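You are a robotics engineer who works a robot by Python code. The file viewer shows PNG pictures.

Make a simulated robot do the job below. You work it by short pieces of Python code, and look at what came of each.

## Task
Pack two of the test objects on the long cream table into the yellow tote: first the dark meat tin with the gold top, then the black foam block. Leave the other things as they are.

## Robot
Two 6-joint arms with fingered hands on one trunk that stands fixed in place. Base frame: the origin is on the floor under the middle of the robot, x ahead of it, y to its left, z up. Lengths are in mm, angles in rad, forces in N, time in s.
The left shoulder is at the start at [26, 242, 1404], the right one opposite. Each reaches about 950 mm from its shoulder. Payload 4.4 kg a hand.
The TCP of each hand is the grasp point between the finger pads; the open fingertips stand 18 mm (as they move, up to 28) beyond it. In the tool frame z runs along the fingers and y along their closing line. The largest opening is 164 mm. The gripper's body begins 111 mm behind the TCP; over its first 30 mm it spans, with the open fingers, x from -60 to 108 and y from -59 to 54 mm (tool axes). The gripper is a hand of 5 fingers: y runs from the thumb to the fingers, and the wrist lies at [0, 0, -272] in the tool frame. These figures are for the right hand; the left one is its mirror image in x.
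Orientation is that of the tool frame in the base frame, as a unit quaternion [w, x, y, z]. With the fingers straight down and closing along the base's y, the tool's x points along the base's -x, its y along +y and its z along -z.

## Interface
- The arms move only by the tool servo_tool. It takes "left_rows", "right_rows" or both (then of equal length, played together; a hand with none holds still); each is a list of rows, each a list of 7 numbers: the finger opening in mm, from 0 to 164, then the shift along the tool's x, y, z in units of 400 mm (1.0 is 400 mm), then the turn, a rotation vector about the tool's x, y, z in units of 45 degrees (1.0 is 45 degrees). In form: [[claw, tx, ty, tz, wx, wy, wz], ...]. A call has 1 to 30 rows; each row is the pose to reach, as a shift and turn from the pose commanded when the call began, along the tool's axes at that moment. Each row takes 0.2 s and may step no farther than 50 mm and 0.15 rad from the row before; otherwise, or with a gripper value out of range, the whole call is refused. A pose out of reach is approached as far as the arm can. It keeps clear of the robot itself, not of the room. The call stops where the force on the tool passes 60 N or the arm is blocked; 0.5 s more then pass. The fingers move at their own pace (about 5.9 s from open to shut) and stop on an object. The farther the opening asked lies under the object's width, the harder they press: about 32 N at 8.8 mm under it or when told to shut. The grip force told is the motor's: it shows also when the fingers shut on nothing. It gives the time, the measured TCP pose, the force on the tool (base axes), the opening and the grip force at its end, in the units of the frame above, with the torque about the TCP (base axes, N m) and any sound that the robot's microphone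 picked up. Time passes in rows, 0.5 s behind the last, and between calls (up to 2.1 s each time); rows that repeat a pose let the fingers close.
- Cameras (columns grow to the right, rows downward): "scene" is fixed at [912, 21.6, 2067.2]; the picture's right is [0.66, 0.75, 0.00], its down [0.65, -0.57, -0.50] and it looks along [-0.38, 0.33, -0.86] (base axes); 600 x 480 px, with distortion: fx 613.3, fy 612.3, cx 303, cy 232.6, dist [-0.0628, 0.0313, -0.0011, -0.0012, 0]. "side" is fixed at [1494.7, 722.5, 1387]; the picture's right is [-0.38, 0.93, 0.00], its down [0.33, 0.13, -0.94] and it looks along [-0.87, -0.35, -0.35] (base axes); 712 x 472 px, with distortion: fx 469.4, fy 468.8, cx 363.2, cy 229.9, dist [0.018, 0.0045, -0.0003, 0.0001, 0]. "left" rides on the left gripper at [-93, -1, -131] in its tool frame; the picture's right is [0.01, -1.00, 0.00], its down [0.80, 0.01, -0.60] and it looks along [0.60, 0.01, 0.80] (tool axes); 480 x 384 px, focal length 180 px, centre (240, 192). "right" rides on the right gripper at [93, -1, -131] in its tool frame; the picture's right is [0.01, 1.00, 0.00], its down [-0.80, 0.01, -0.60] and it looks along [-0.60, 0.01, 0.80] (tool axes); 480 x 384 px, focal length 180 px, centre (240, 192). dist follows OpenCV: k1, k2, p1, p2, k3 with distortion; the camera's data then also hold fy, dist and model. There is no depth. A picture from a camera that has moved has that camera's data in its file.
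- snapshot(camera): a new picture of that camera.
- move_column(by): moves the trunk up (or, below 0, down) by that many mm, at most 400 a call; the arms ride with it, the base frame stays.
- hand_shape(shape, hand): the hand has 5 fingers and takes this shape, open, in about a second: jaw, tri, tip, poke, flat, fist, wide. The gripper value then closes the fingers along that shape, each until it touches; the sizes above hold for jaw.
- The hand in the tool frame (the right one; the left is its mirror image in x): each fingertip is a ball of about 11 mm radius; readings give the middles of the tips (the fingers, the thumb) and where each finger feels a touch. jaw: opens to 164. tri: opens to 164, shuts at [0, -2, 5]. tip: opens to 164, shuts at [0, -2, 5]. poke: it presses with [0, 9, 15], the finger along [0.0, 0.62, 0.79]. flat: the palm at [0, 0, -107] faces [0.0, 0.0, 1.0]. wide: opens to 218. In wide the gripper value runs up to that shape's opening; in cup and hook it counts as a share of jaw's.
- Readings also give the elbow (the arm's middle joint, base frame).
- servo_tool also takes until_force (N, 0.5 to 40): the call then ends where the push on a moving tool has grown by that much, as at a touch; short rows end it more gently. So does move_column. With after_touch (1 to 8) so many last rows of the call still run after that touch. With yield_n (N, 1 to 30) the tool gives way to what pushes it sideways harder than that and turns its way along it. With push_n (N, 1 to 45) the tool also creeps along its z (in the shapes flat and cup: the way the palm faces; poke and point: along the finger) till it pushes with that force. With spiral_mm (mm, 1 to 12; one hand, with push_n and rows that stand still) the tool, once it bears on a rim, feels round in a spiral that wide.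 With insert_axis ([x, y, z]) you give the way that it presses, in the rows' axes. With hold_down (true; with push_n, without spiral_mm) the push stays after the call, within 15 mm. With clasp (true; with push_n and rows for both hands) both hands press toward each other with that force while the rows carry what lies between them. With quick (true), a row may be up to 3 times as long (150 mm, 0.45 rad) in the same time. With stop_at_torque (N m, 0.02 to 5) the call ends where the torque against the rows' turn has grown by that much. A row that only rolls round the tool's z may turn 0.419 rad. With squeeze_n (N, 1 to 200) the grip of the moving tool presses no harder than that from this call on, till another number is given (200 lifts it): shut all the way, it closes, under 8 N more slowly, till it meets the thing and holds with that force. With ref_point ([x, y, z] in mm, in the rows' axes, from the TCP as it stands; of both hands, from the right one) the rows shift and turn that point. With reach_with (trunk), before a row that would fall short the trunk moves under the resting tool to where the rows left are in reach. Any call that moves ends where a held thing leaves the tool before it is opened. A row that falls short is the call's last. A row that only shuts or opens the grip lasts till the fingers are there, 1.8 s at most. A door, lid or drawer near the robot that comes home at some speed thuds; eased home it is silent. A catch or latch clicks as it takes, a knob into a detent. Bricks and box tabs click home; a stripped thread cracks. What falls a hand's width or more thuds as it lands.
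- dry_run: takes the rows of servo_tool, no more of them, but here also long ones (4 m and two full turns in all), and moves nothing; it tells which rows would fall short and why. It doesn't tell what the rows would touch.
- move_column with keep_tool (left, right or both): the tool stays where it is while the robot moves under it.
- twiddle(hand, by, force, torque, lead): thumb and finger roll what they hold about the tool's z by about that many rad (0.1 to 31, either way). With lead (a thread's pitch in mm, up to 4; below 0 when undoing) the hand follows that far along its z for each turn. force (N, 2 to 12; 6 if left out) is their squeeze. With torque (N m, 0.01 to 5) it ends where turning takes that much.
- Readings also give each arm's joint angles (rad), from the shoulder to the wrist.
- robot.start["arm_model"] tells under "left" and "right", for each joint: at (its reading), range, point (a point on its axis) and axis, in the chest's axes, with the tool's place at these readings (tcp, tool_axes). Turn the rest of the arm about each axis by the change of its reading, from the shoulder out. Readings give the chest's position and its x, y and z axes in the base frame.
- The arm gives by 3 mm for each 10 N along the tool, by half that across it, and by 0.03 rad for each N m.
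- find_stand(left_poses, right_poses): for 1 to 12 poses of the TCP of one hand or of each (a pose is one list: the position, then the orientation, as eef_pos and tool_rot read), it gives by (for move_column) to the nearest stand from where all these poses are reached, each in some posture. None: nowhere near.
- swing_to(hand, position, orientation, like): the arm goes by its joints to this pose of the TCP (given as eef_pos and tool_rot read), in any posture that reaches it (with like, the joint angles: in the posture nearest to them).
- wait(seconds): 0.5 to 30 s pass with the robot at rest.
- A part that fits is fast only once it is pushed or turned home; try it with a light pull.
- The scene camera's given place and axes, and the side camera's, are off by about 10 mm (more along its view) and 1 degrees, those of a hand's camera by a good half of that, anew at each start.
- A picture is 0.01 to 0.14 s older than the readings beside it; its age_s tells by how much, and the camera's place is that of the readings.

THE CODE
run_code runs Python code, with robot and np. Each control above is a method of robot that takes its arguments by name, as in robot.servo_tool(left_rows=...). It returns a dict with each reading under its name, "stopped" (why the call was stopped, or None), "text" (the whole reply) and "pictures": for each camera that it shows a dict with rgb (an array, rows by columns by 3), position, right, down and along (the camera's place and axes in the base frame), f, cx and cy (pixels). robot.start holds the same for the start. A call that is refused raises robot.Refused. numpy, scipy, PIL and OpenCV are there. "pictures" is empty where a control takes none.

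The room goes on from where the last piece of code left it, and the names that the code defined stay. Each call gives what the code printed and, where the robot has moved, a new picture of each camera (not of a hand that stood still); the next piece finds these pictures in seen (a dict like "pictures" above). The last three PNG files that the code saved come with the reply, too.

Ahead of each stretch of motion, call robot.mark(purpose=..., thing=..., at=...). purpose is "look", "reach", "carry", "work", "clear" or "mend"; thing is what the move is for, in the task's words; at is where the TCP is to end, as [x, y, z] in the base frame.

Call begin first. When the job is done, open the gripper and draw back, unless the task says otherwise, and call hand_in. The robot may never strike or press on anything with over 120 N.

Request:
begin()

```text
The code runs in /workdir/runs/start0.
time: 0.0
left_eef_pos: [390.5, 418.4, 1102.0]
left_tool_rot: [-0.002, 0.0, 1.0, -0.001]
left_wrist_force: [0.1, -0.2, 0.9]
left_wrist_torque: [0.02, -0.03, 0.02]
left_finger_gap: 164.0
left_gripper_force: 0.1
left_shape: jaw
left_fingertips: [[-43.2, 93.4, 6.3], [-14.3, 93.6, 6.4], [13.6, 93.1, 6.1], [43.4, 93.5, 6.0], [0.2, -97.6, 3.0]]
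left_joint angles: [0.229, 1.098, 0.0, 2.079, -1.881, 1.981, -1.009]
left_elbow: [110.9, 552.4, 1251.9]
right_eef_pos: [623.5, -460.4, 1101.1]
right_tool_rot: [-0.001, -0.001, 1.0, -0.001]
right_wrist_force: [-0.1, -0.8, -0.6]
right_wrist_torque: [0.0, 0.02, -0.03]
right_finger_gap: 163.8
right_gripper_force: 0.1
right_shape: jaw
right_fingertips: [[43.7, 93.1, 6.9], [14.2, 92.7, 7.2], [-14.1, 92.7, 7.1], [-43.6, 92.7, 6.2], [0.3, -96.2, 4.7]]
right_joint angles: [0.876, 0.679, 0.0, 1.044, -2.564, 1.979, 1.492]
right_elbow: [311.1, -417.8, 1269.2]
trunk travel left (down, up): [-655.0, 87.0]
chest position: [8.9, 1.6, 1401.8]
chest axes: [[1.0, 0.0, -0.0076], [0.0, 1.0, -0.0005], [0.0076, 0.0005, 1.0]]
at 0 s; pictures: scene, right, left, side
```

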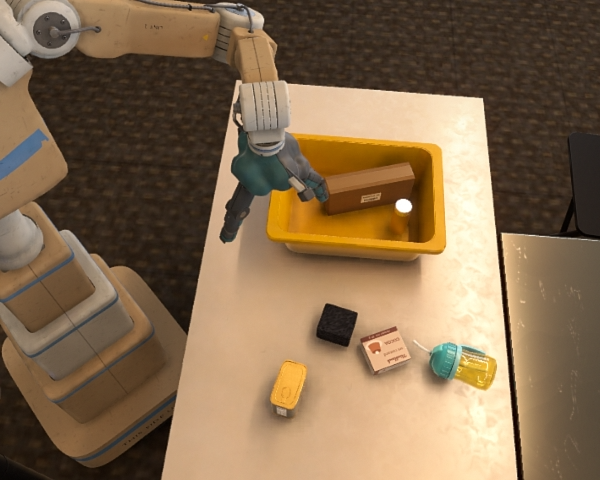

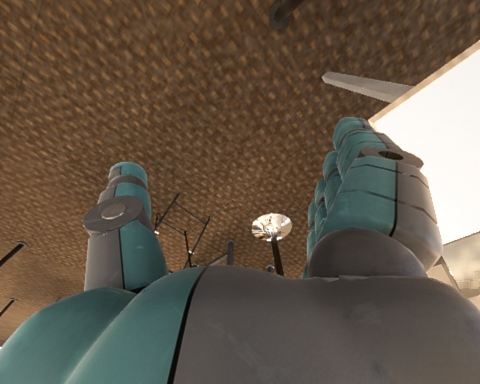

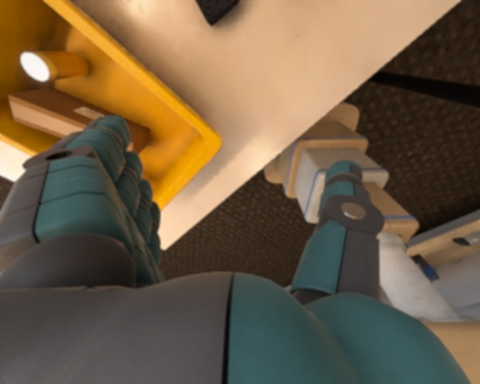

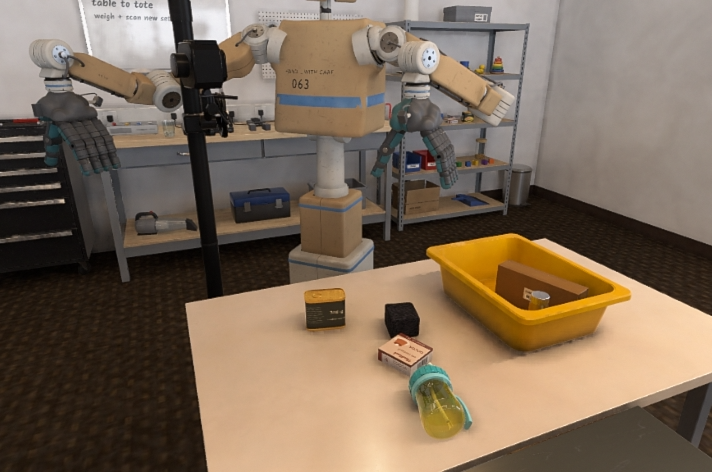

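```python
from PIL import Image
import cv2
S=robot.start
print(S.keys())
for k,p in S['pictures'].items():
    print(k,{a:(b if a!='rgb' else b.shape) for a,b in p.items()})
print(S['arm_model'])
def crop(p,box,s,name):
    im=Image.fromarray(p['rgb']).crop(box); im=im.resize((im.width*s,im.height*s),Image.BICUBIC); im.save(name)
P0=S['pictures']
crop(P0['scene'],(250,280,430,430),6,'a.png')
crop(P0['side'],(285,270,465,390),6,'b.png')
crop(P0['scene'],(250,115,460,275),5,'c.png')
```

```text
dict_keys(['stopped', 'text', 'time', 'left_eef_pos', 'left_tool_rot', 'left_wrist_force', 'left_wrist_torque', 'left_finger_gap', 'left_gripper_force', 'left_shape', 'left_fingertips', 'left_joint angles', 'left_elbow', 'right_eef_pos', 'right_tool_rot', 'right_wrist_force', 'right_wrist_torque', 'right_finger_gap', 'right_gripper_force', 'right_shape', 'right_fingertips', 'right_joint angles', 'right_elbow', 'trunk travel left (down, up)', 'chest position', 'chest axes', 'pictures', 'arm_model'])
scene {'position': array([ 912. ,   21.6, 2067.2]), 'right': array([0.6561, 0.7547, 0.    ]), 'down': array([ 0.6519, -0.5668, -0.5037]), 'along': array([-0.3802,  0.3305, -0.8639]), 'f': 613.3, 'cx': 303.0, 'cy': 232.6, 'fy': 612.3, 'dist': array([-0.0628,  0.0313, -0.0011, -0.0012,  0.    ]), 'model': 'radial', 'age_s': 0.105, 'rgb': (480, 600, 3)}
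right {'position': array([ 529.7, -461.5, 1231.6]), 'right': array([-0.0137,  0.9999, -0.0019]), 'down': array([0.8014, 0.0121, 0.5981]), 'along': array([ 0.5981,  0.0068, -0.8015]), 'f': 180.5, 'cx': 240.0, 'cy': 192.0, 'age_s': 0.046, 'rgb': (384, 480, 3)}
left {'position': array([ 483.7,  416. , 1232.2]), 'right': array([-0.0139, -0.9999,  0.0013]), 'down': array([-0.7985,  0.0118,  0.6018]), 'along': array([-0.6018,  0.0074, -0.7986]), 'f': 180.5, 'cx': 240.0, 'cy': 192.0, 'age_s': 0.023, 'rgb': (384, 480, 3)}
side {'position': array([1494.7,  722.5, 1387. ]), 'right': array([-0.3785,  0.9256,  0.    ]), 'down': array([ 0.3258,  0.1332, -0.936 ]), 'along': array([-0.8664, -0.3543, -0.352 ]), 'f': 469.4, 'cx': 363.2, 'cy': 229.9, 'fy': 468.8, 'dist': array([ 0.018 ,  0.0045, -0.0003,  0.0001,  0.    ]), 'model': 'radial', 'age_s': 0.053, 'rgb': (472, 712, 3)}
{'left': {'at': [0.22899, 1.09851, 0.0, 2.07781, -1.88077, 1.98025, -1.00967], 'range': [[-1.15192, 2.96706], [-0.40143, 2.56563], [0.0, 0.0], [0.03491, 2.51327], [-2.86234, 2.86234], [-2.00713, 2.00713], [-3.00197, 3.00197]], 'point': [[11.5, 169.7, 1.2], [16.3, 241.5, 1.8], [33.4, 335.4, -44.4], [103.2, 552.5, -145.5], [202.8, 524.3, -111.5], [374.1, 415.8, -21.3], [374.7, 415.8, -76.3]], 'axis': [[0.0018, -0.9552, -0.296], [0.9726, -0.0672, 0.2227], [0.0, 0.0, 0.0], [0.1679, -0.4599, -0.8719], [-0.772, 0.4887, -0.4064], [0.5326, 0.8463, 0.0059], [-0.0108, -0.0002, 0.9999]], 'slides': [False, False, False, False, False, False, False], 'tcp': [377.1, 415.9, -293.2], 'tool_axes': [[-0.9999, 0.0006, -0.0108], [0.0006, 1.0, 0.0002], [0.0108, 0.0002, -0.9999]]}, 'right': {'at': [0.87581, 0.67858, 0.0, 1.04301, -2.56354, 1.97955, 1.49226], 'range': [[-1.15192, 2.96706], [-0.40143, 2.56563], [0.0, 0.0], [0.03491, 2.51327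], [-2.86234, 2.86234], [-2.00713, 2.00713], [-3.00197, 3.00197]], 'point': [[11.5, -171.2, 1.0], [27.8, -240.9, 8.4], [103.8, -297.0, -39.9], [300.7, -420.8, -129.8], [405.0, -445.8, -110.8], [607.0, -461.5, -20.2], [607.7, -461.5, -75.2]], 'axis': [[-0.0018, -0.9555, 0.295], [-0.636, -0.2266, -0.7377], [0.0, 0.0, 0.0], [-0.2869, -0.818, 0.4985], [0.9102, -0.0705, 0.408], [0.0771, 0.997, 0.0004], [0.0116, -0.0005, -0.9999]], 'slides': [False, False, False, False, False, False, False], 'tcp': [610.2, -461.6, -292.2], 'tool_axes': [[-0.9999, -0.0014, -0.0116], [-0.0014, 1.0, -0.0005], [0.0116, -0.0005, -0.9999]]}}
at 0 s; pictures: a.png, b.png, c.png
```

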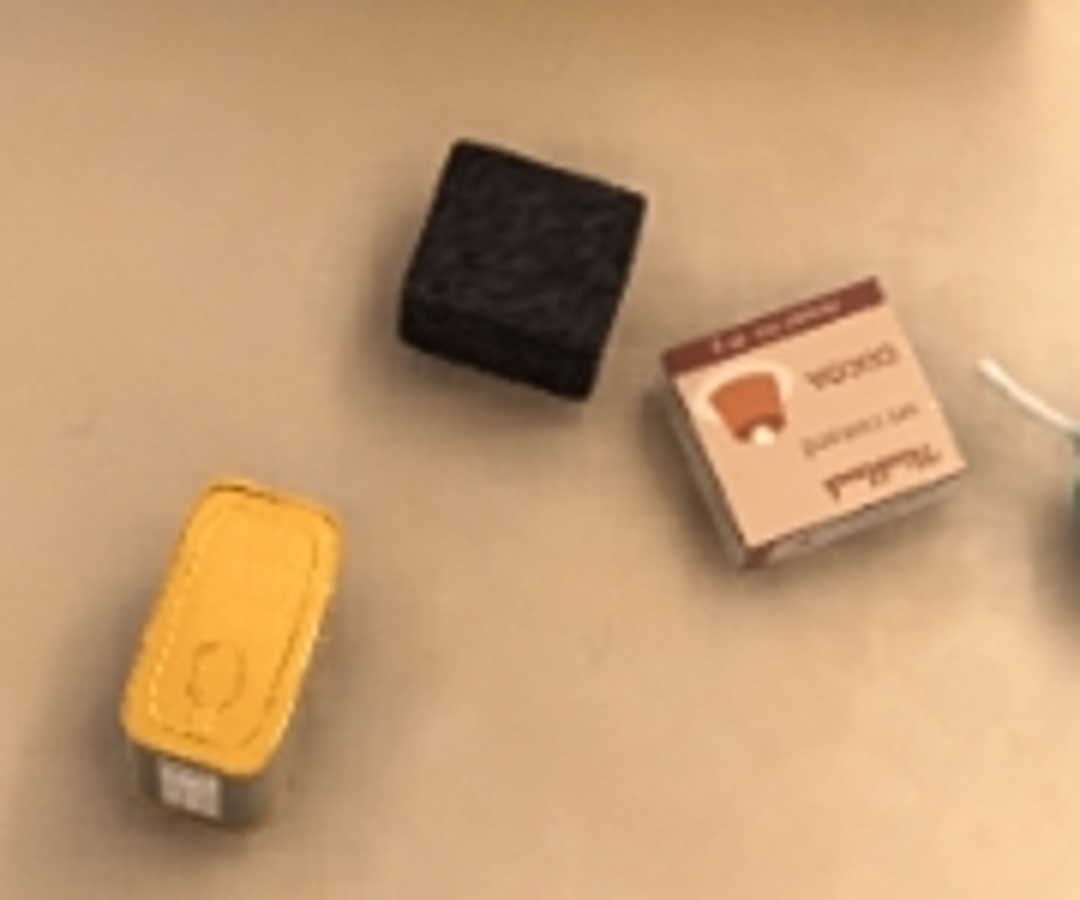

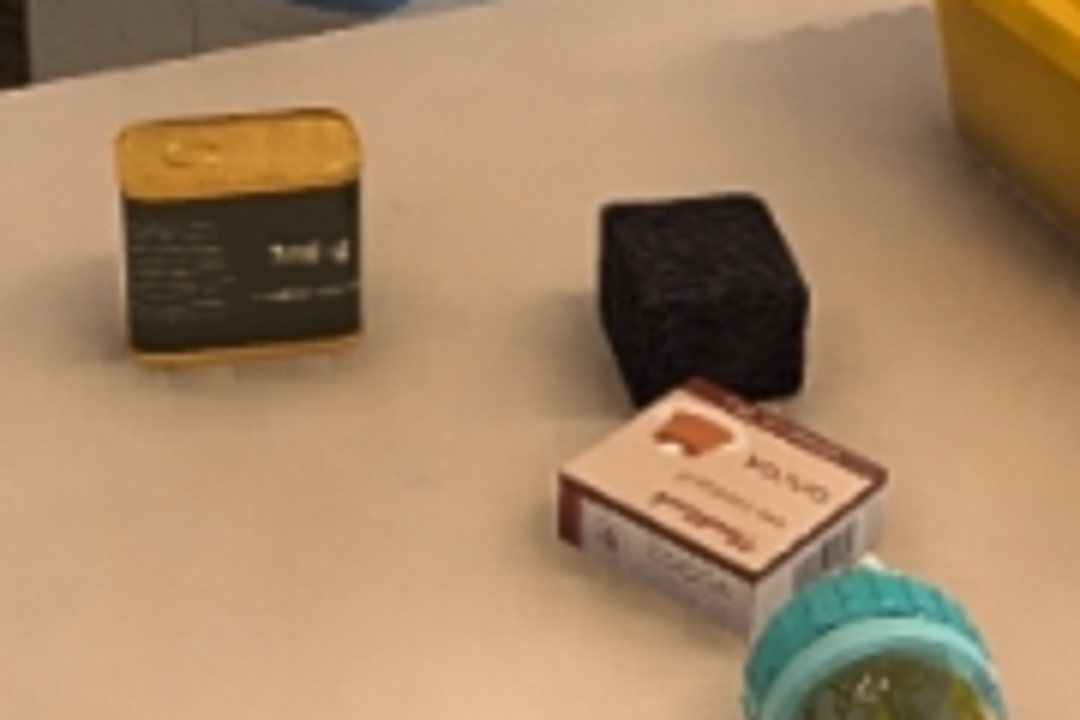

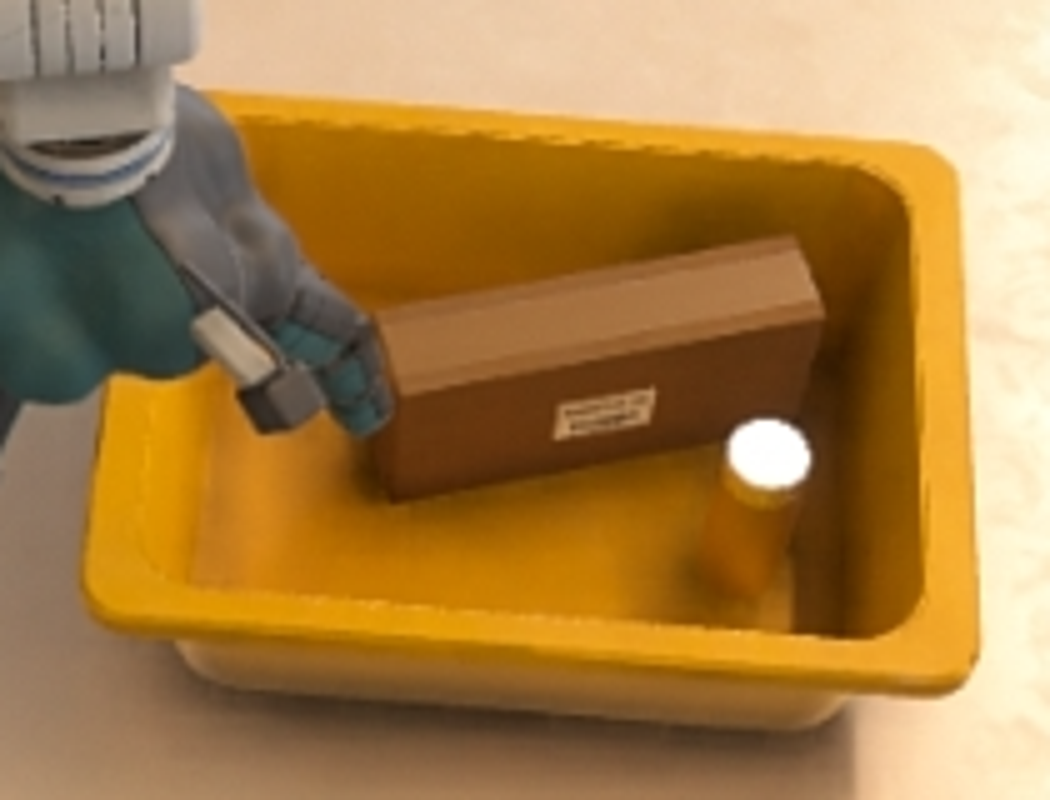

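```python
crop(P0['side'],(415,215,645,365),5,'a.png')
crop(P0['left'],(0,0,260,260),4,'b.png')
crop(P0['scene'],(0,0,600,480),2,'c.png')
```

```text
at 0 s; pictures: a.png, b.png, c.png
```

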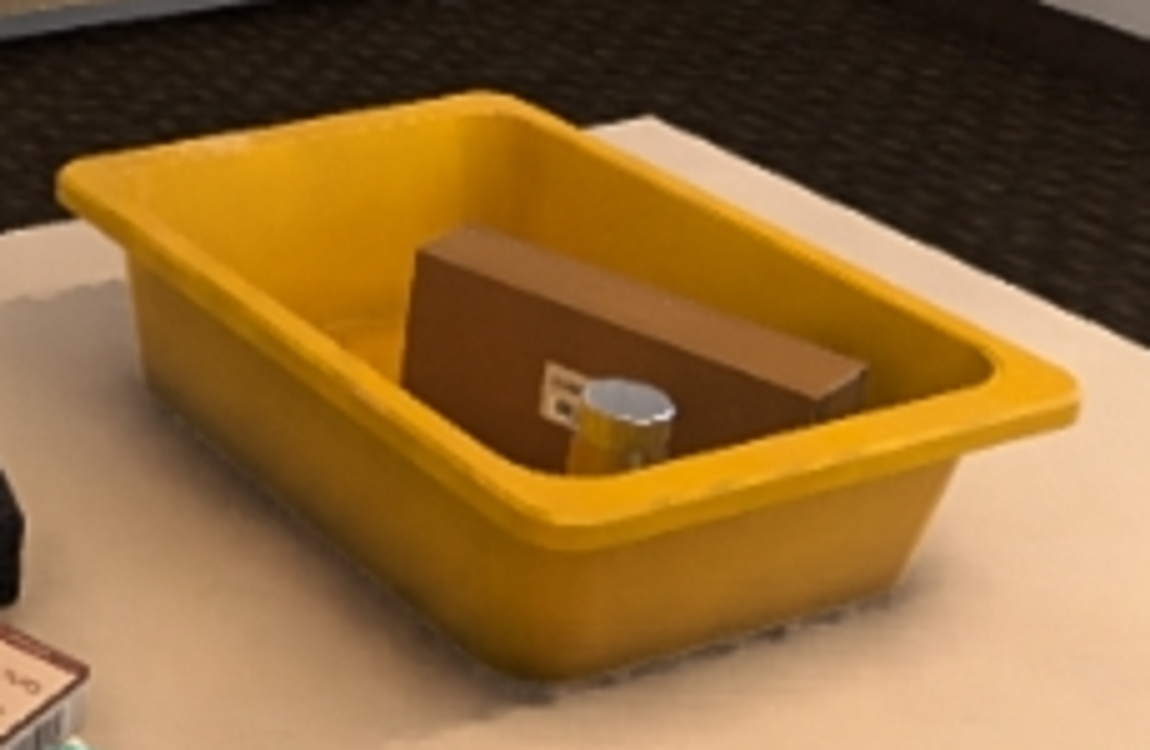

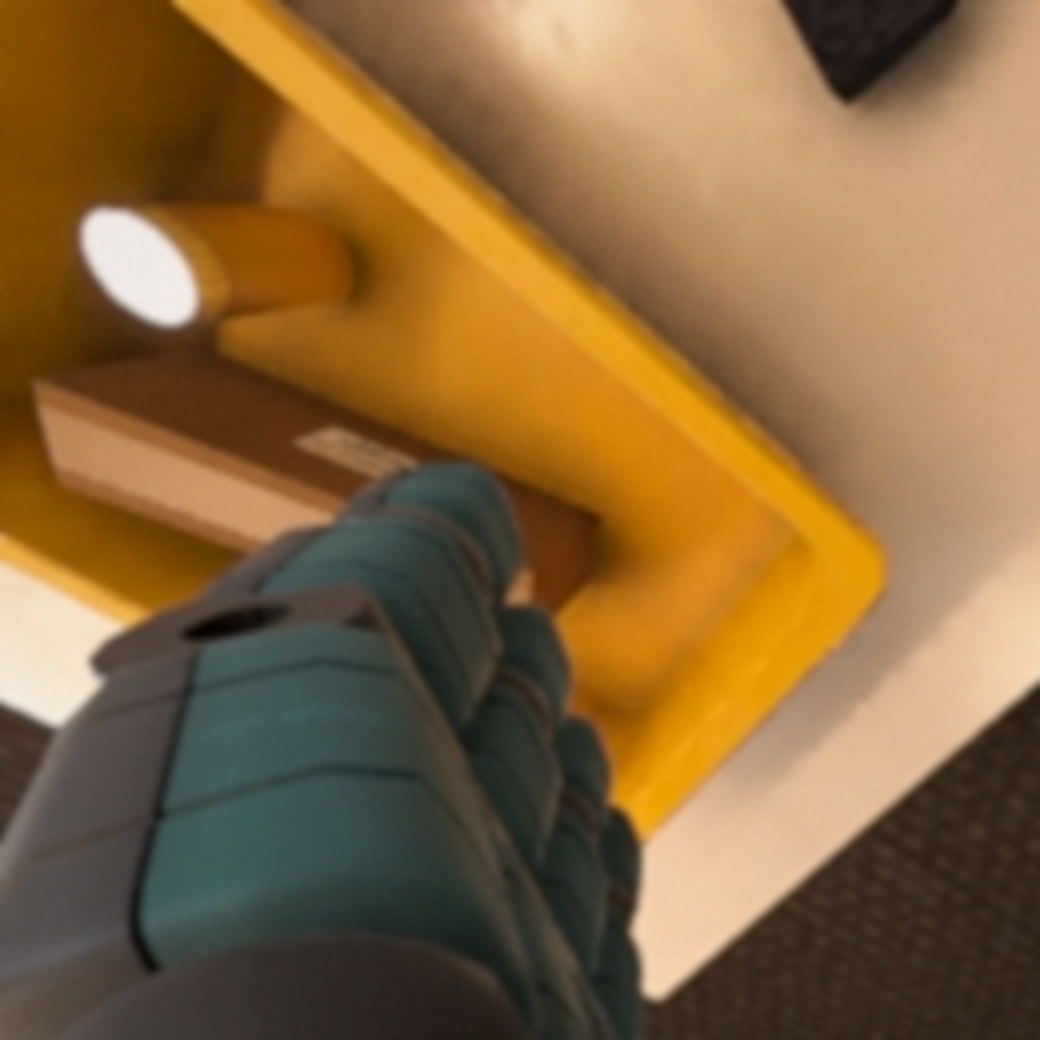

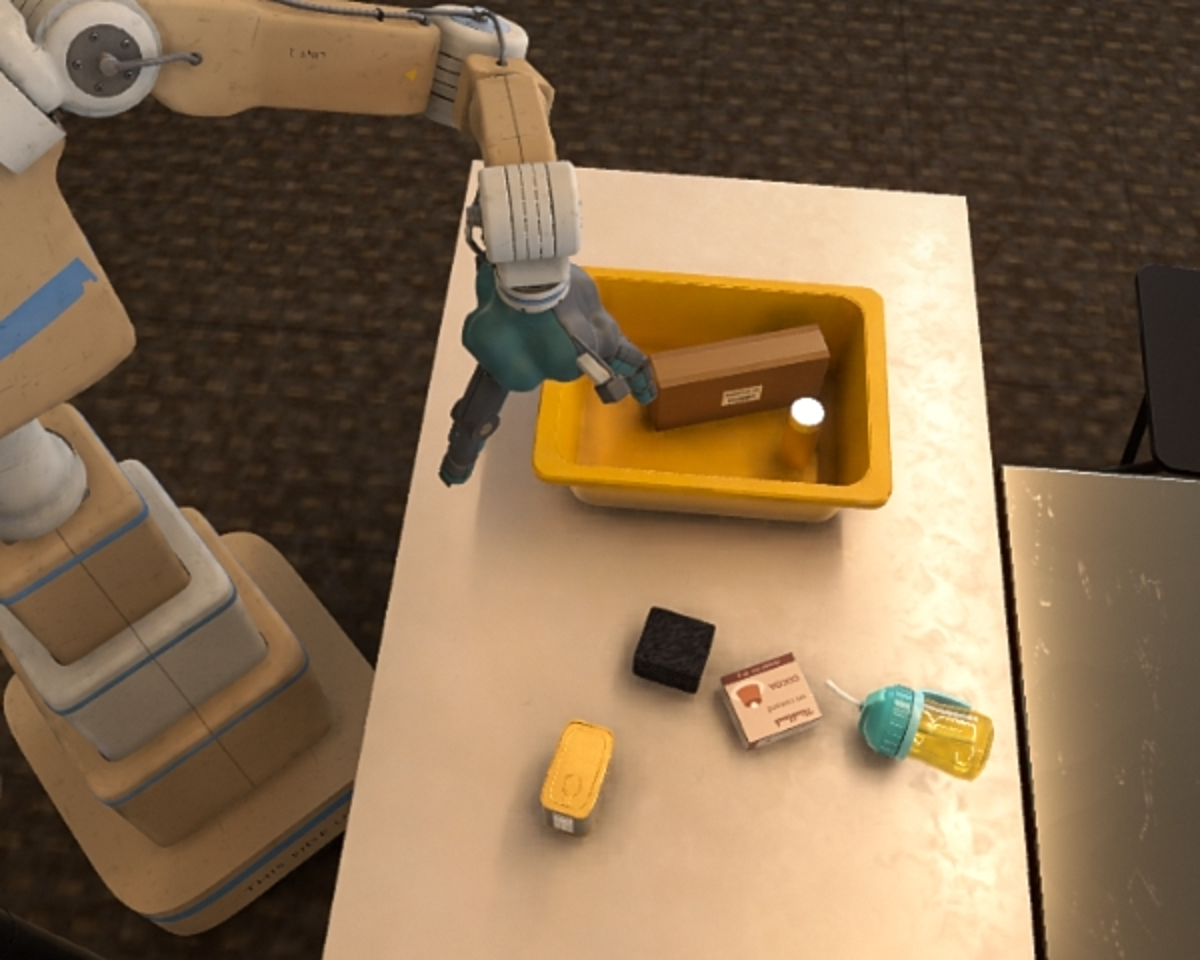

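```python
from scipy.spatial.transform import Rotation as Rot
from scipy.optimize import least_squares
def camRT(p,d=None):
    R=np.array([p['right'],p['down'],p['along']],float); U,_,V=np.linalg.svd(R); R=U@V
    t=np.array(p['position'],float)
    if d is not None:
        t=t+R.T@d[:3]; R=Rot.from_rotvec(d[3:]).as_matrix()@R
    return R,t
def KD(p):
    return np.array([[p['f'],0,p['cx']],[0,p.get('fy',p['f']),p['cy']],[0,0,1.]]),np.array(p.get('dist',np.zeros(5)),float)
def proj(p,X,d=None):
    R,t=camRT(p,d); K,D=KD(p); Xc=(np.atleast_2d(X)-t)@R.T
    return cv2.projectPoints(Xc.astype(float),np.zeros(3),np.zeros(3),K,D)[0].reshape(-1,2)
def ray(p,uv,d=None):
    R,t=camRT(p,d); K,D=KD(p)
    n=cv2.undistortPoints(np.array([[uv]],float),K,D).ravel(); v=R.T@np.array([n[0],n[1],1]); return t,v/np.linalg.norm(v)
def onz(p,uv,z,d=None):
    t,v=ray(p,uv,d); return t+v*(z-t[2])/v[2]
def tri(rs):
    A=sum(np.eye(3)-np.outer(v,v) for t,v in rs); b=sum((np.eye(3)-np.outer(v,v))@t for t,v in rs); X=np.linalg.solve(A,b)
    return X,[np.linalg.norm(np.cross(X-t,v)) for t,v in rs]
def mk(o,s): return lambda u,v:(o[0]+u/s-.5,o[1]+v/s-.5)
sa=mk((250,280),6); sb=mk((285,270),6); sc=mk((250,115),5); sd=mk((415,215),5); lf=mk((0,0),4); s2=mk((0,0),2)
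obs={
'cA':{'scene':sa(663,355),'side':sb(697,377)},
'cB':{'scene':sa(876,277),'side':sb(887,472)},
'cC':{'scene':sa(967,467),'side':sb(755,578)},
'cD':{'scene':sa(747,550),'side':sb(560,472)},
'kNL':{'scene':sc(398,395),'side':sd(418,250)},
'kFL':{'scene':sc(376,315),'side':sd(475,226)},
'kFR':{'scene':sc(795,237),'side':sd(866,366),'left':lf(55,482)},
'kNR':{'scene':sc(824,315),'side':sd(815,399),'left':lf(34,381)},
'kNLb':{'scene':sc(392,502),'left':lf(600,520)},
'label':{'scene':sc(605,413),'left':lf(365,455)},
'cap':{'scene':sc(769,454),'side':sd(629,400),'left':lf(140,266)},
'tabFL':{'scene':s2(473,160),'side':sd(651,115),'left':lf(660,1001)},
'tinC':{'scene':sa(233,627),'side':sb(238,150)},
'tinRing':{'scene':sa(215,675),'side':sb(192,154)},
'f1':{'scene':sa(405,290),'side':sb(603,205)},
'f2':{'scene':sa(458,140),'side':sb(758,195)},
'f3':{'scene':sa(648,197),'side':sb(808,288)},
}
np.set_printoptions(precision=1,suppress=True)
for k,o in obs.items():
    X,e=tri([ray(P0[c],uv) for c,uv in o.items()]); print(k,X,np.array(e))
def q2R(q): return Rot.from_quat([q[1],q[2],q[3],q[0]]).as_matrix()
def tips(r,h): return np.array(r[h+'_eef_pos'])+np.array(r[h+'_fingertips'])@q2R(r[h+'_tool_rot']).T
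def overlay(p,box,s,pts,name,d=None,lines=()):
    im=np.array(Image.fromarray(p['rgb']).crop(box).resize(((box[2]-box[0])*s,(box[3]-box[1])*s),Image.BICUBIC))
    f=lambda X:((proj(p,X,d)+.5-np.array(box[:2]))*s).astype(int)
    if len(pts):
        for u in f(np.array(pts)): cv2.circle(im,tuple(int(a) for a in u),4,(255,0,0),-1)
    for L in lines: cv2.polylines(im,[f(np.array(L)).astype(np.int32)],True,(0,255,0),1)
    Image.fromarray(im).save(name)
overlay(P0['scene'],(200,130,350,260),7,tips(S,'left'),'a.png')
overlay(P0['side'],(355,80,485,200),7,tips(S,'left'),'b.png')
overlay(P0['side'],(15,70,145,190),7,tips(S,'right'),'c.png')
```

```text
cA [626.7 442.4 790.6] [16.6 16.6]
cB [657.1 523.7 789.3] [16.3 16.3]
cC [730.1 496.9 787. ] [16.3 16.3]
cD [699.2 414.6 787.9] [16.5 16.5]
kNL [334.  614.1 863.5] [14.6 14.6]
kFL [292.6 637.9 863.7] [15.2 15.2]
kFR [398.1 825.2 876.5] [21.6  9.4 13.8]
kNR [438.9 803.4 875. ] [22.1  9.2 14.1]
kNLb [391.5 557.8 907.1] [20.3 20.3]
label [423.5 647.5 918.5] [14.2 14.2]
cap [477.8 726.5 877.3] [23.5  9.2 15. ]
tabFL [-165.7  725.9  775.2] [19.7  7.5 15.7]
tinC [612.9 246.2 841.3] [14.4 14.4]
tinRing [621.6 230.5 841. ] [14. 14.]
f1 [552.6 379.9 812.7] [14.6 14.6]
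f2 [521.  435.2 812.2] [15.1 15.1]
f3 [583.9 473.4 812.4] [15.8 15.8]
at 0 s; pictures: a.png, b.png, c.png
```

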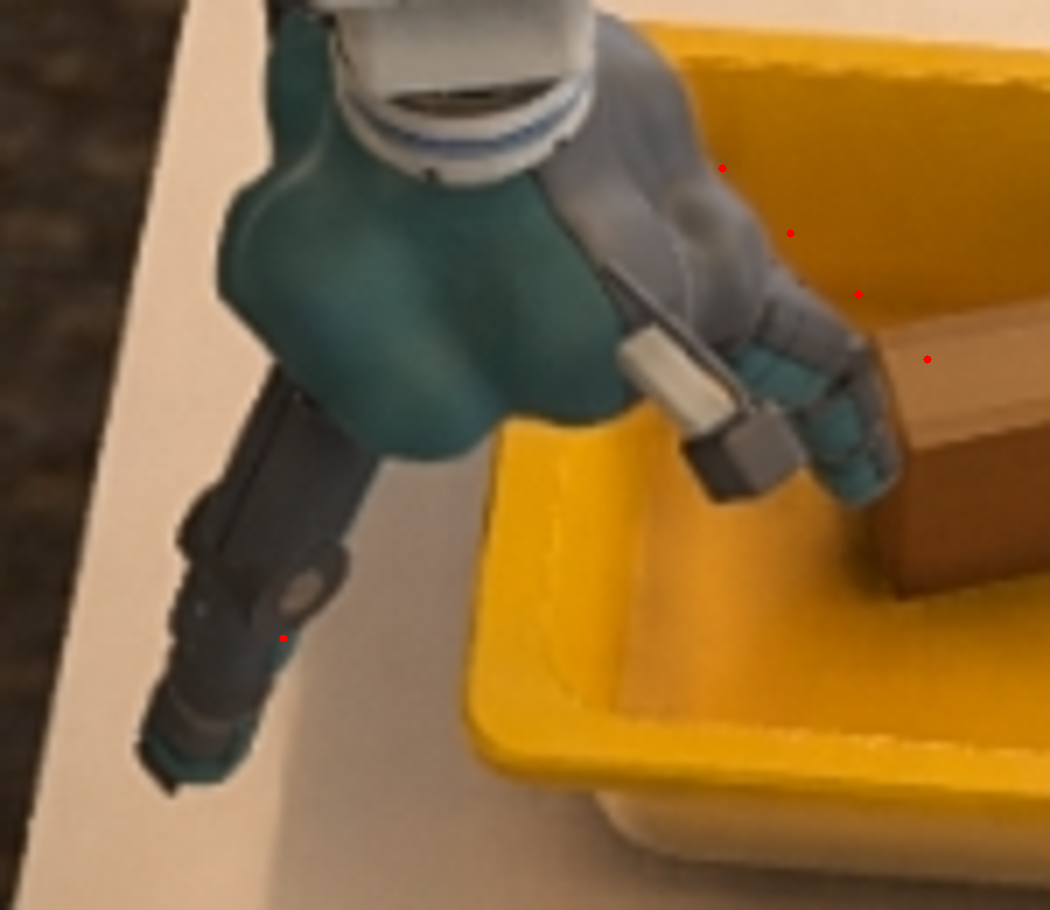

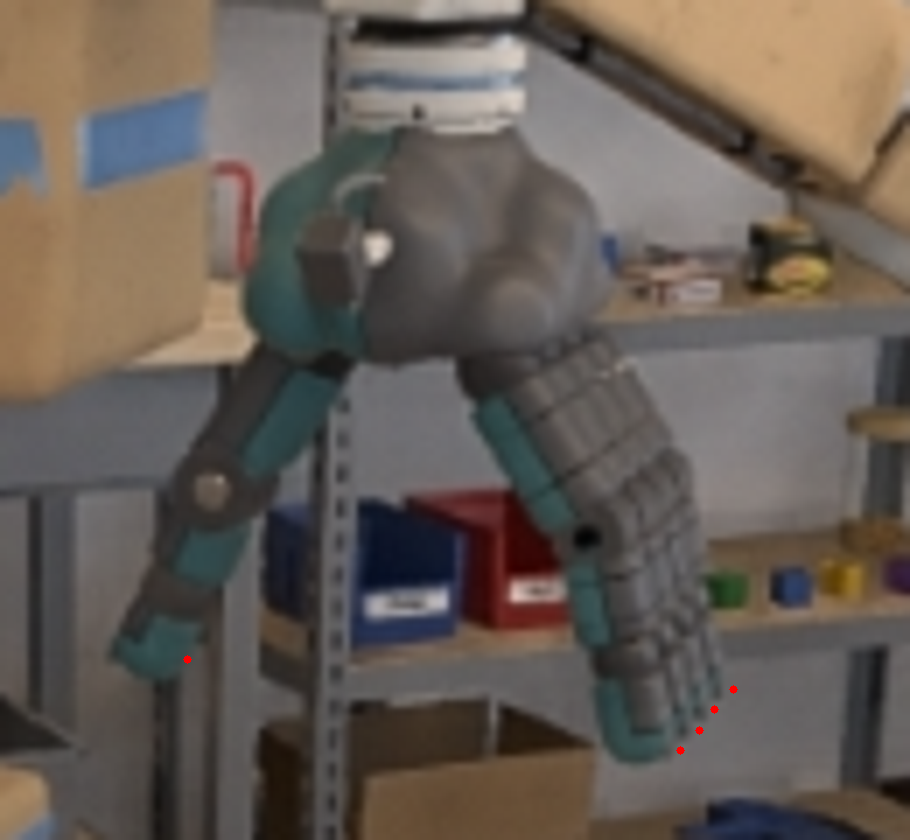

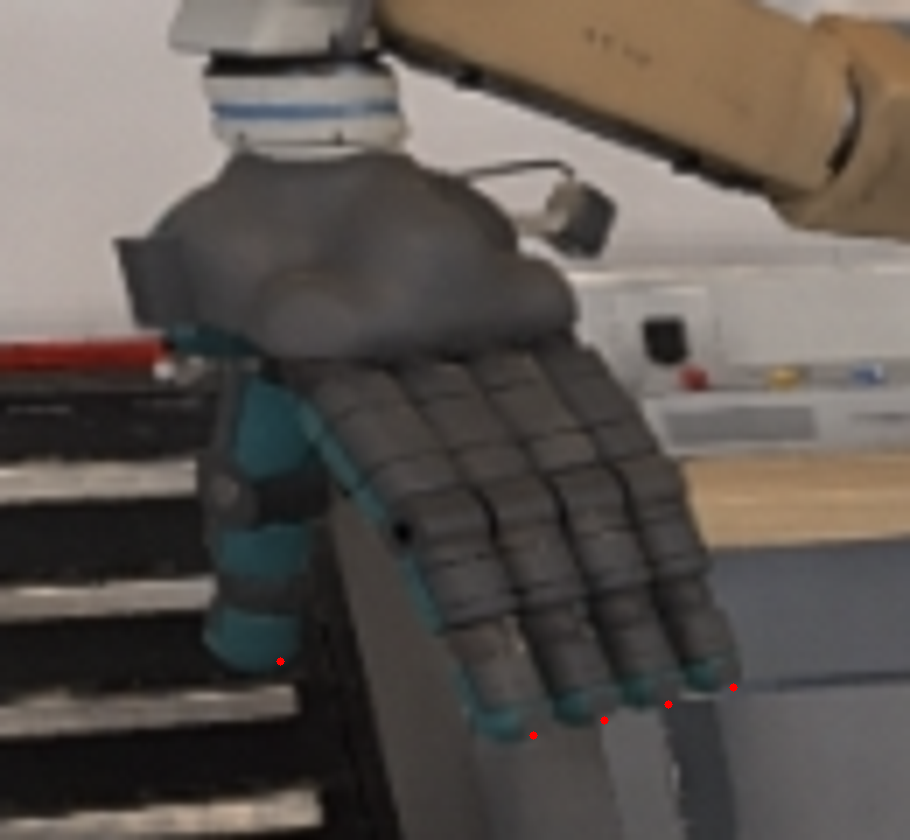

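```python
TL=tips(S,'left'); TR=tips(S,'right')
a7=mk((200,130),7); b7=mk((355,80),7); c7=mk((15,70),7)
RL=q2R(S['left_tool_rot']); pL=np.array(S['left_eef_pos']); RR=q2R(S['right_tool_rot']); pR=np.array(S['right_eef_pos'])
# (picture, camera name, world point, pixel, sigma)
known=[(P0['scene'],'scene',TL[4],a7(197,745),1.5),(P0['scene'],'scene',TL[0],a7(853,463),1.5),
(P0['side'],'side',TL[4],b7(158,648),1),(P0['side'],'side',TL[0],b7(638,735),1),
(P0['side'],'side',TR[4],c7(252,643),1),(P0['side'],'side',TR[0],c7(503,715),1),(P0['side'],'side',TR[3],c7(706,668),1)]
mobs={k:[(P0[c],c,uv) for c,uv in o.items()] for k,o in obs.items() if k not in('label',)}
names=['scene','side','left']
def BA():
    keys=list(mobs)
    X0=np.array([tri([ray(p,uv) for p,c,uv in mobs[k]])[0] for k in keys])
    def res(x):
        D={c:x[6*i:6*i+6] for i,c in enumerate(names)}; X=x[18:].reshape(-1,3); r=[]
        for c in names:
            s=0.6 if c=='left' else 1
            r+=list(D[c][:3]/(np.array([7,7,14])*s))+list(D[c][3:]/(0.014*s))
        for p,c,W,uv,sg in known: r+=list((proj(p,W,D[c])[0]-uv)/sg)
        for k,W in zip(keys,X):
            for p,c,uv in mobs[k]: r+=list((proj(p,W,D[c])[0]-uv)/0.7)
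        return np.array(r)
    s=least_squares(res,np.r_[np.zeros(18),X0.ravel()],x_scale=np.r_[np.tile([10,10,10,.01,.01,.01],3),np.ones(X0.size)*10],loss='soft_l1')
    D={c:s.x[6*i:6*i+6] for i,c in enumerate(names)}; X=dict(zip(keys,s.x[18:].reshape(-1,3)))
    for c in names: print(c,D[c][:3],np.degrees(D[c][3:]))
    for k in keys: print(k,X[k],[ (c,np.round(proj(p,X[k],D[c])[0]-uv,1).tolist()) for p,c,uv in mobs[k]])
    for p,c,W,uv,sg in known: print(c,proj(p,W,D[c])[0]-uv)
    return D,X
D,X=BA()
overlay(P0['left'],(0,0,480,384),2,TL,'a.png',D['left'])
```

```text
scene [  4.3 -13.    5.4] [-0.8 -0.9  0.7]
side [ -0.3   1.  -13.3] [ 0.3 -0.6  0.1]
left [ 1.   0.8 -0.3] [ 0.8  0.  -0.2]
cA [628.8 471.  795.5] [('scene', [0.1, -0.3]), ('side', [-0.3, 0.1])]
cB [658.4 552.3 794.3] [('scene', [-0.0, 0.1]), ('side', [0.1, -0.0])]
cC [732.5 525.2 792.9] [('scene', [-0.1, 0.2]), ('side', [0.2, -0.1])]
cD [702.2 443.2 793.6] [('scene', [0.0, -0.2]), ('side', [-0.2, 0.1])]
kNL [330.  643.2 866.1] [('scene', [0.0, -0.1]), ('side', [-0.1, 0.1])]
kFL [287.7 667.3 865.9] [('scene', [0.1, -0.3]), ('side', [-0.3, 0.2])]
kFR [387.1 855.4 868.9] [('scene', [-0.2, -0.0]), ('side', [0.3, -0.2]), ('left', [0.1, -0.3])]
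kNR [429.7 832.4 867.8] [('scene', [-0.1, 0.2]), ('side', [0.2, -0.1]), ('left', [-0.0, 0.0])]
kNLb [333.4 643.3 776.4] [('scene', [0.2, -0.3]), ('left', [0.3, -0.2])]
cap [470.6 752.3 870.6] [('scene', [0.2, 0.1]), ('side', [-0.3, 0.1]), ('left', [-0.1, 0.2])]
tabFL [-191.6  755.   766.9] [('scene', [-0.2, 0.4]), ('side', [0.2, 0.0]), ('left', [-0.3, 0.4])]
tinC [616.4 274.6 845.6] [('scene', [0.0, -0.0]), ('side', [-0.0, 0.0])]
tinRing [625.3 259.2 845.2] [('scene', [-0.0, 0.1]), ('side', [0.1, -0.1])]
f1 [554.6 408.3 817. ] [('scene', [-0.1, 0.2]), ('side', [0.2, -0.1])]
f2 [522.1 463.6 816.2] [('scene', [-0.0, 0.0]), ('side', [0.0, -0.0])]
f3 [585.  501.7 816.7] [('scene', [0.0, -0.0]), ('side', [-0.0, 0.0])]
scene [ 0.4 -1.1]
scene [-0.1  0.1]
side [-0.6 -0.3]
side [0.2 0.4]
side [ 0.1 -0.1]
side [29.3 -6.5]
side [-28.2   7. ]
at 0 s; pictures: a.png
```

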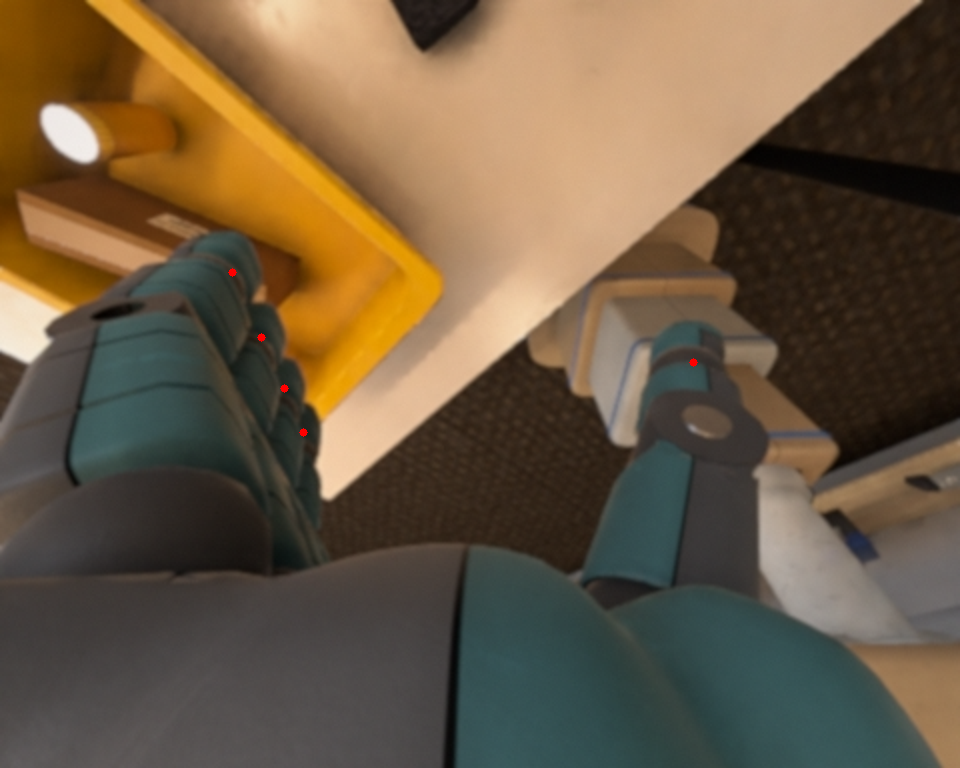

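```python
known[5]=(P0['side'],'side',TR[3],c7(503,715),1); known[6]=(P0['side'],'side',TR[0],c7(706,668),1)
D,X=BA()
def ortho(p,d,z,x0,x1,y0,y1,s,name,grid=50,O=None,ang=0):
    # picture: right = u axis, up = v axis
    us=np.arange(x0,x1,1/s); vs=np.arange(y1,y0,-1/s); U,V=np.meshgrid(us,vs)
    c,sn=np.cos(ang),np.sin(ang); O=np.zeros(2) if O is None else O
    W=np.c_[O[0]+c*U.ravel()-sn*V.ravel(),O[1]+sn*U.ravel()+c*V.ravel(),np.full(U.size,z)]
    R,t=camRT(p,d); K,Dd=KD(p); Xc=(W-t)@R.T; x=Xc[:,0]/Xc[:,2]; y=Xc[:,1]/Xc[:,2]; r2=x*x+y*y
    k=1+Dd[0]*r2+Dd[1]*r2*r2; xd=x*k+2*Dd[2]*x*y+Dd[3]*(r2+2*x*x); yd=y*k+Dd[2]*(r2+2*y*y)+2*Dd[3]*x*y
    mx=(K[0,0]*xd+K[0,2]).reshape(U.shape).astype(np.float32); my=(K[1,1]*yd+K[1,2]).reshape(U.shape).astype(np.float32)
    im=cv2.remap(p['rgb'],mx,my,cv2.INTER_CUBIC); g=im.copy()
    for u in range(int(np.ceil(x0/grid))*grid,x1,grid):
        cv2.line(g,(int((u-x0)*s),0),(int((u-x0)*s),im.shape[0]),(0,255,255),1); cv2.putText(g,str(u),(int((u-x0)*s)+2,14),0,.45,(0,0,255),1);cv2.putText(im,str(u),(int((u-x0)*s)+2,14),0,.45,(0,0,255),1)
    for v in range(int(np.ceil(y0/grid))*grid,y1,grid):
        cv2.line(g,(0,int((y1-v)*s)),(im.shape[1],int((y1-v)*s)),(0,255,255),1); cv2.putText(g,str(v),(2,int((y1-v)*s)-2),0,.45,(0,0,255),1);cv2.putText(im,str(v),(2,int((y1-v)*s)-2),0,.45,(0,0,255),1)
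    im=cv2.addWeighted(im,.6,g,.4,0)
    if name: Image.fromarray(im).save(name)
    return im
# rim height from the rim corners
for nm,o in {'NL':{'scene':sc(95,615),'side':sd(62,172),'left':lf(884,570)},'NR':{'scene':sc(965,672),'side':sd(560,524)},'FR':{'scene':sc(945,158),'side':sd(1076,388)}}.items():
    print(nm,tri([ray(P0[c],uv,D[c]) for c,uv in o.items()]))
ortho(P0['scene'],D['scene'],885,100,650,400,950,1.7,'a.png')
ortho(P0['left'],D['left'],885,100,650,400,950,1.7,'b.png')
ortho(P0['side'],D['side'],885,100,650,400,950,1.7,'c.png')
```

```text
scene [  4.4 -13.7   7.5] [-0.7 -0.9  0.8]
side [  0.8   0.5 -11.1] [ 0.3 -0.5  0.1]
left [ 1.   0.9 -0.1] [ 0.8  0.  -0.2]
cA [628.5 471.  796.1] [('scene', [0.1, -0.3]), ('side', [-0.3, 0.1])]
cB [658.  552.2 795. ] [('scene', [-0.0, 0.1]), ('side', [0.1, -0.0])]
cC [732.  525.3 793.6] [('scene', [-0.1, 0.2]), ('side', [0.2, -0.1])]
cD [701.8 443.3 794.2] [('scene', [0.0, -0.2]), ('side', [-0.2, 0.1])]
kNL [330.2 642.7 866.5] [('scene', [0.0, -0.1]), ('side', [-0.1, 0.0])]
kFL [288.  666.8 866.3] [('scene', [0.1, -0.3]), ('side', [-0.3, 0.2])]
kFR [387.  854.5 869.4] [('scene', [-0.2, -0.0]), ('side', [0.3, -0.2]), ('left', [0.1, -0.3])]
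kNR [429.6 831.5 868.3] [('scene', [-0.1, 0.2]), ('side', [0.2, -0.1]), ('left', [-0.0, 0.0])]
kNLb [333.4 643.  776.8] [('scene', [0.2, -0.3]), ('left', [0.3, -0.2])]
cap [470.4 751.7 871.1] [('scene', [0.2, 0.1]), ('side', [-0.3, 0.1]), ('left', [-0.1, 0.2])]
tabFL [-190.4  753.9  767.4] [('scene', [-0.2, 0.4]), ('side', [0.2, 0.0]), ('left', [-0.3, 0.4])]
tinC [616.2 275.1 846. ] [('scene', [0.0, -0.0]), ('side', [-0.0, 0.0])]
tinRing [625.  259.6 845.7] [('scene', [-0.0, 0.1]), ('side', [0.1, -0.1])]
f1 [554.4 408.5 817.5] [('scene', [-0.1, 0.2]), ('side', [0.2, -0.1])]
f2 [522.  463.6 816.7] [('scene', [-0.0, 0.0]), ('side', [0.0, -0.0])]
f3 [584.7 501.6 817.3] [('scene', [0.0, -0.0]), ('side', [-0.0, 0.0])]
scene [ 0.3 -1.1]
scene [-0.   0.1]
side [-0.6 -0.4]
side [0.3 0.4]
side [-0.3 -0.3]
side [0.4 0.2]
side [-0.  0.]
NL (array([339.8, 452.8, 883.1]), [np.float64(2.9565943617189308), np.float64(0.8206397107513532), np.float64(2.957427694123492)])
NR (array([612.8, 729.7, 881.8]), [np.float64(0.7568616865888581), np.float64(0.7568616865889349)])
FR (array([408.2, 936.6, 885.4]), [np.float64(0.7837421050182138), np.float64(0.7837421050181641)])
at 0 s; pictures: a.png, b.png, c.png
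```

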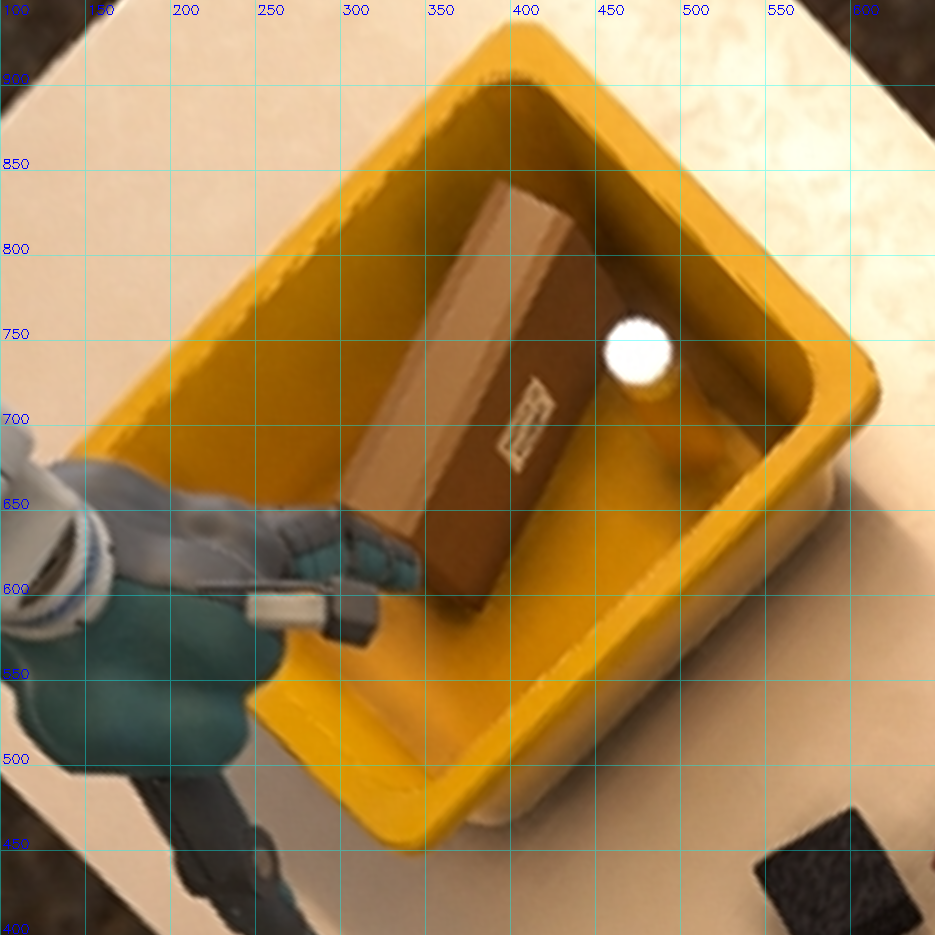

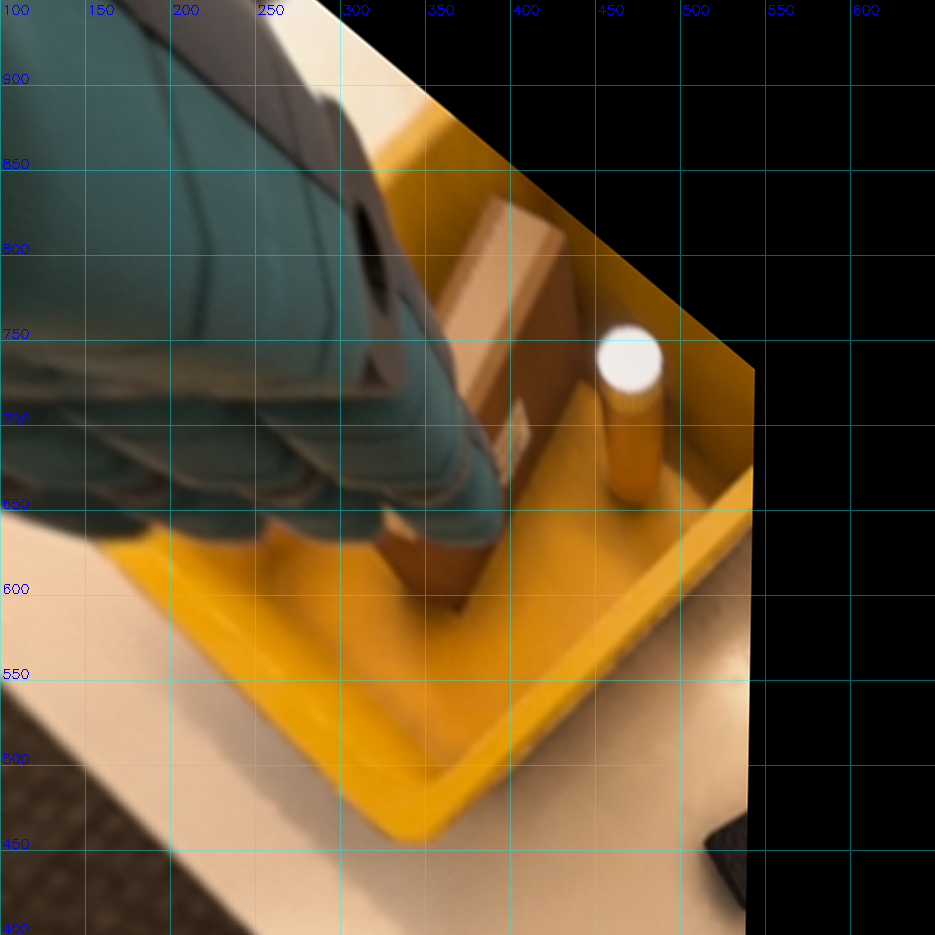

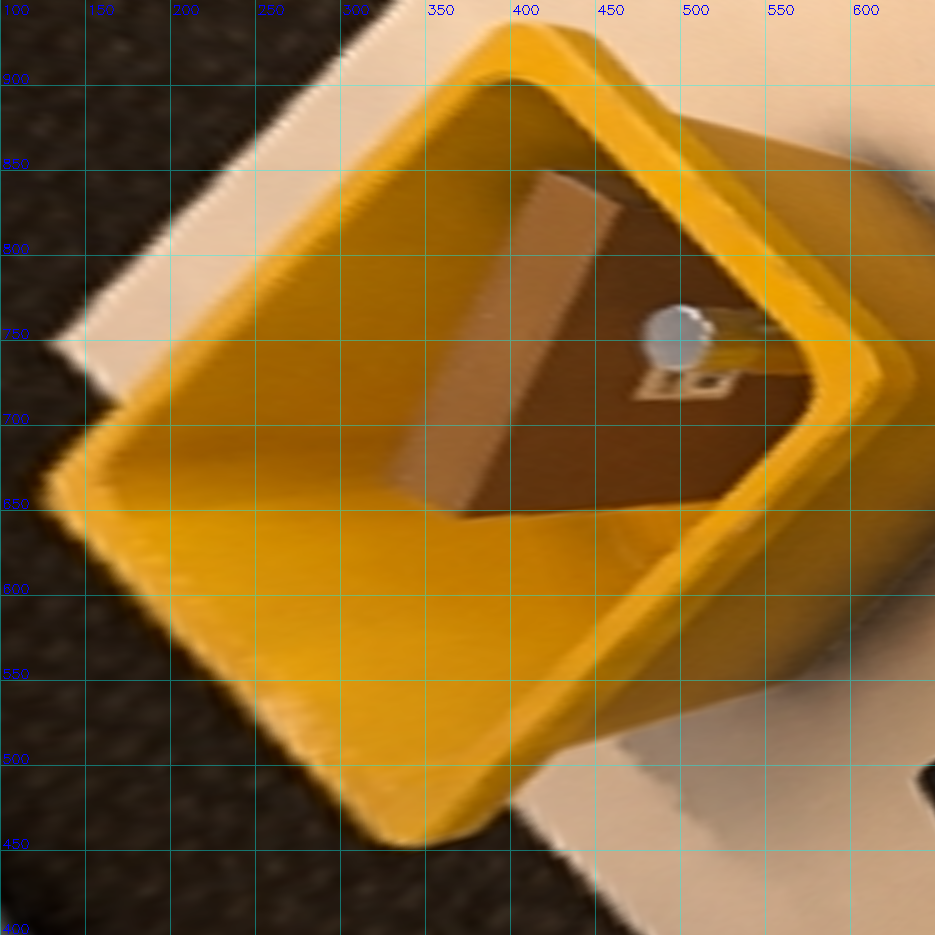

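```python
TO=np.array([372.,694.]); TA=np.radians(44.5)
Ru=np.array([[np.cos(TA),np.sin(TA)],[-np.sin(TA),np.cos(TA)]])
toT=lambda P:(np.array(P)[...,:2]-TO)@Ru.T
frT=lambda uv:TO+np.array(uv)@Ru
for k in ['kNL','kFL','kFR','kNR','kNLb','cap']: print(k,toT(X[k]))
a=ortho(P0['scene'],D['scene'],885,-220,220,-170,170,1.5,None,O=TO,ang=TA)
b=ortho(P0['scene'],D['scene'],771,-220,220,-170,170,1.5,None,O=TO,ang=TA)
c=ortho(P0['side'],D['side'],885,-220,220,-170,170,1.5,None,O=TO,ang=TA)
d=ortho(P0['left'],D['left'],771,-220,220,-170,170,1.5,None,O=TO,ang=TA)
Image.fromarray(np.vstack([np.hstack([a,b]),np.hstack([c,d])])).save('a.png')
a=ortho(P0['scene'],D['scene'],846,540,700,200,360,4,None,grid=20)
b=ortho(P0['side'],D['side'],846,540,700,200,360,4,None,grid=20)
Image.fromarray(np.hstack([a,b])).save('b.png')
a=ortho(P0['scene'],D['scene'],817,490,690,370,570,3,None,grid=20)
b=ortho(P0['side'],D['side'],817,490,690,370,570,3,None,grid=20)
Image.fromarray((255*(np.hstack([a,b])/255)**.55).astype(np.uint8)).save('c.png')
```

```text
kNL [-65.8  -7.3]
kFL [-79.   39.5]
kFR [123.2 104. ]
kNR [137.5  57.7]
kNLb [-63.3  -9.4]
cap [110.6 -27.9]
at 0 s; pictures: a.png, b.png, c.png
```

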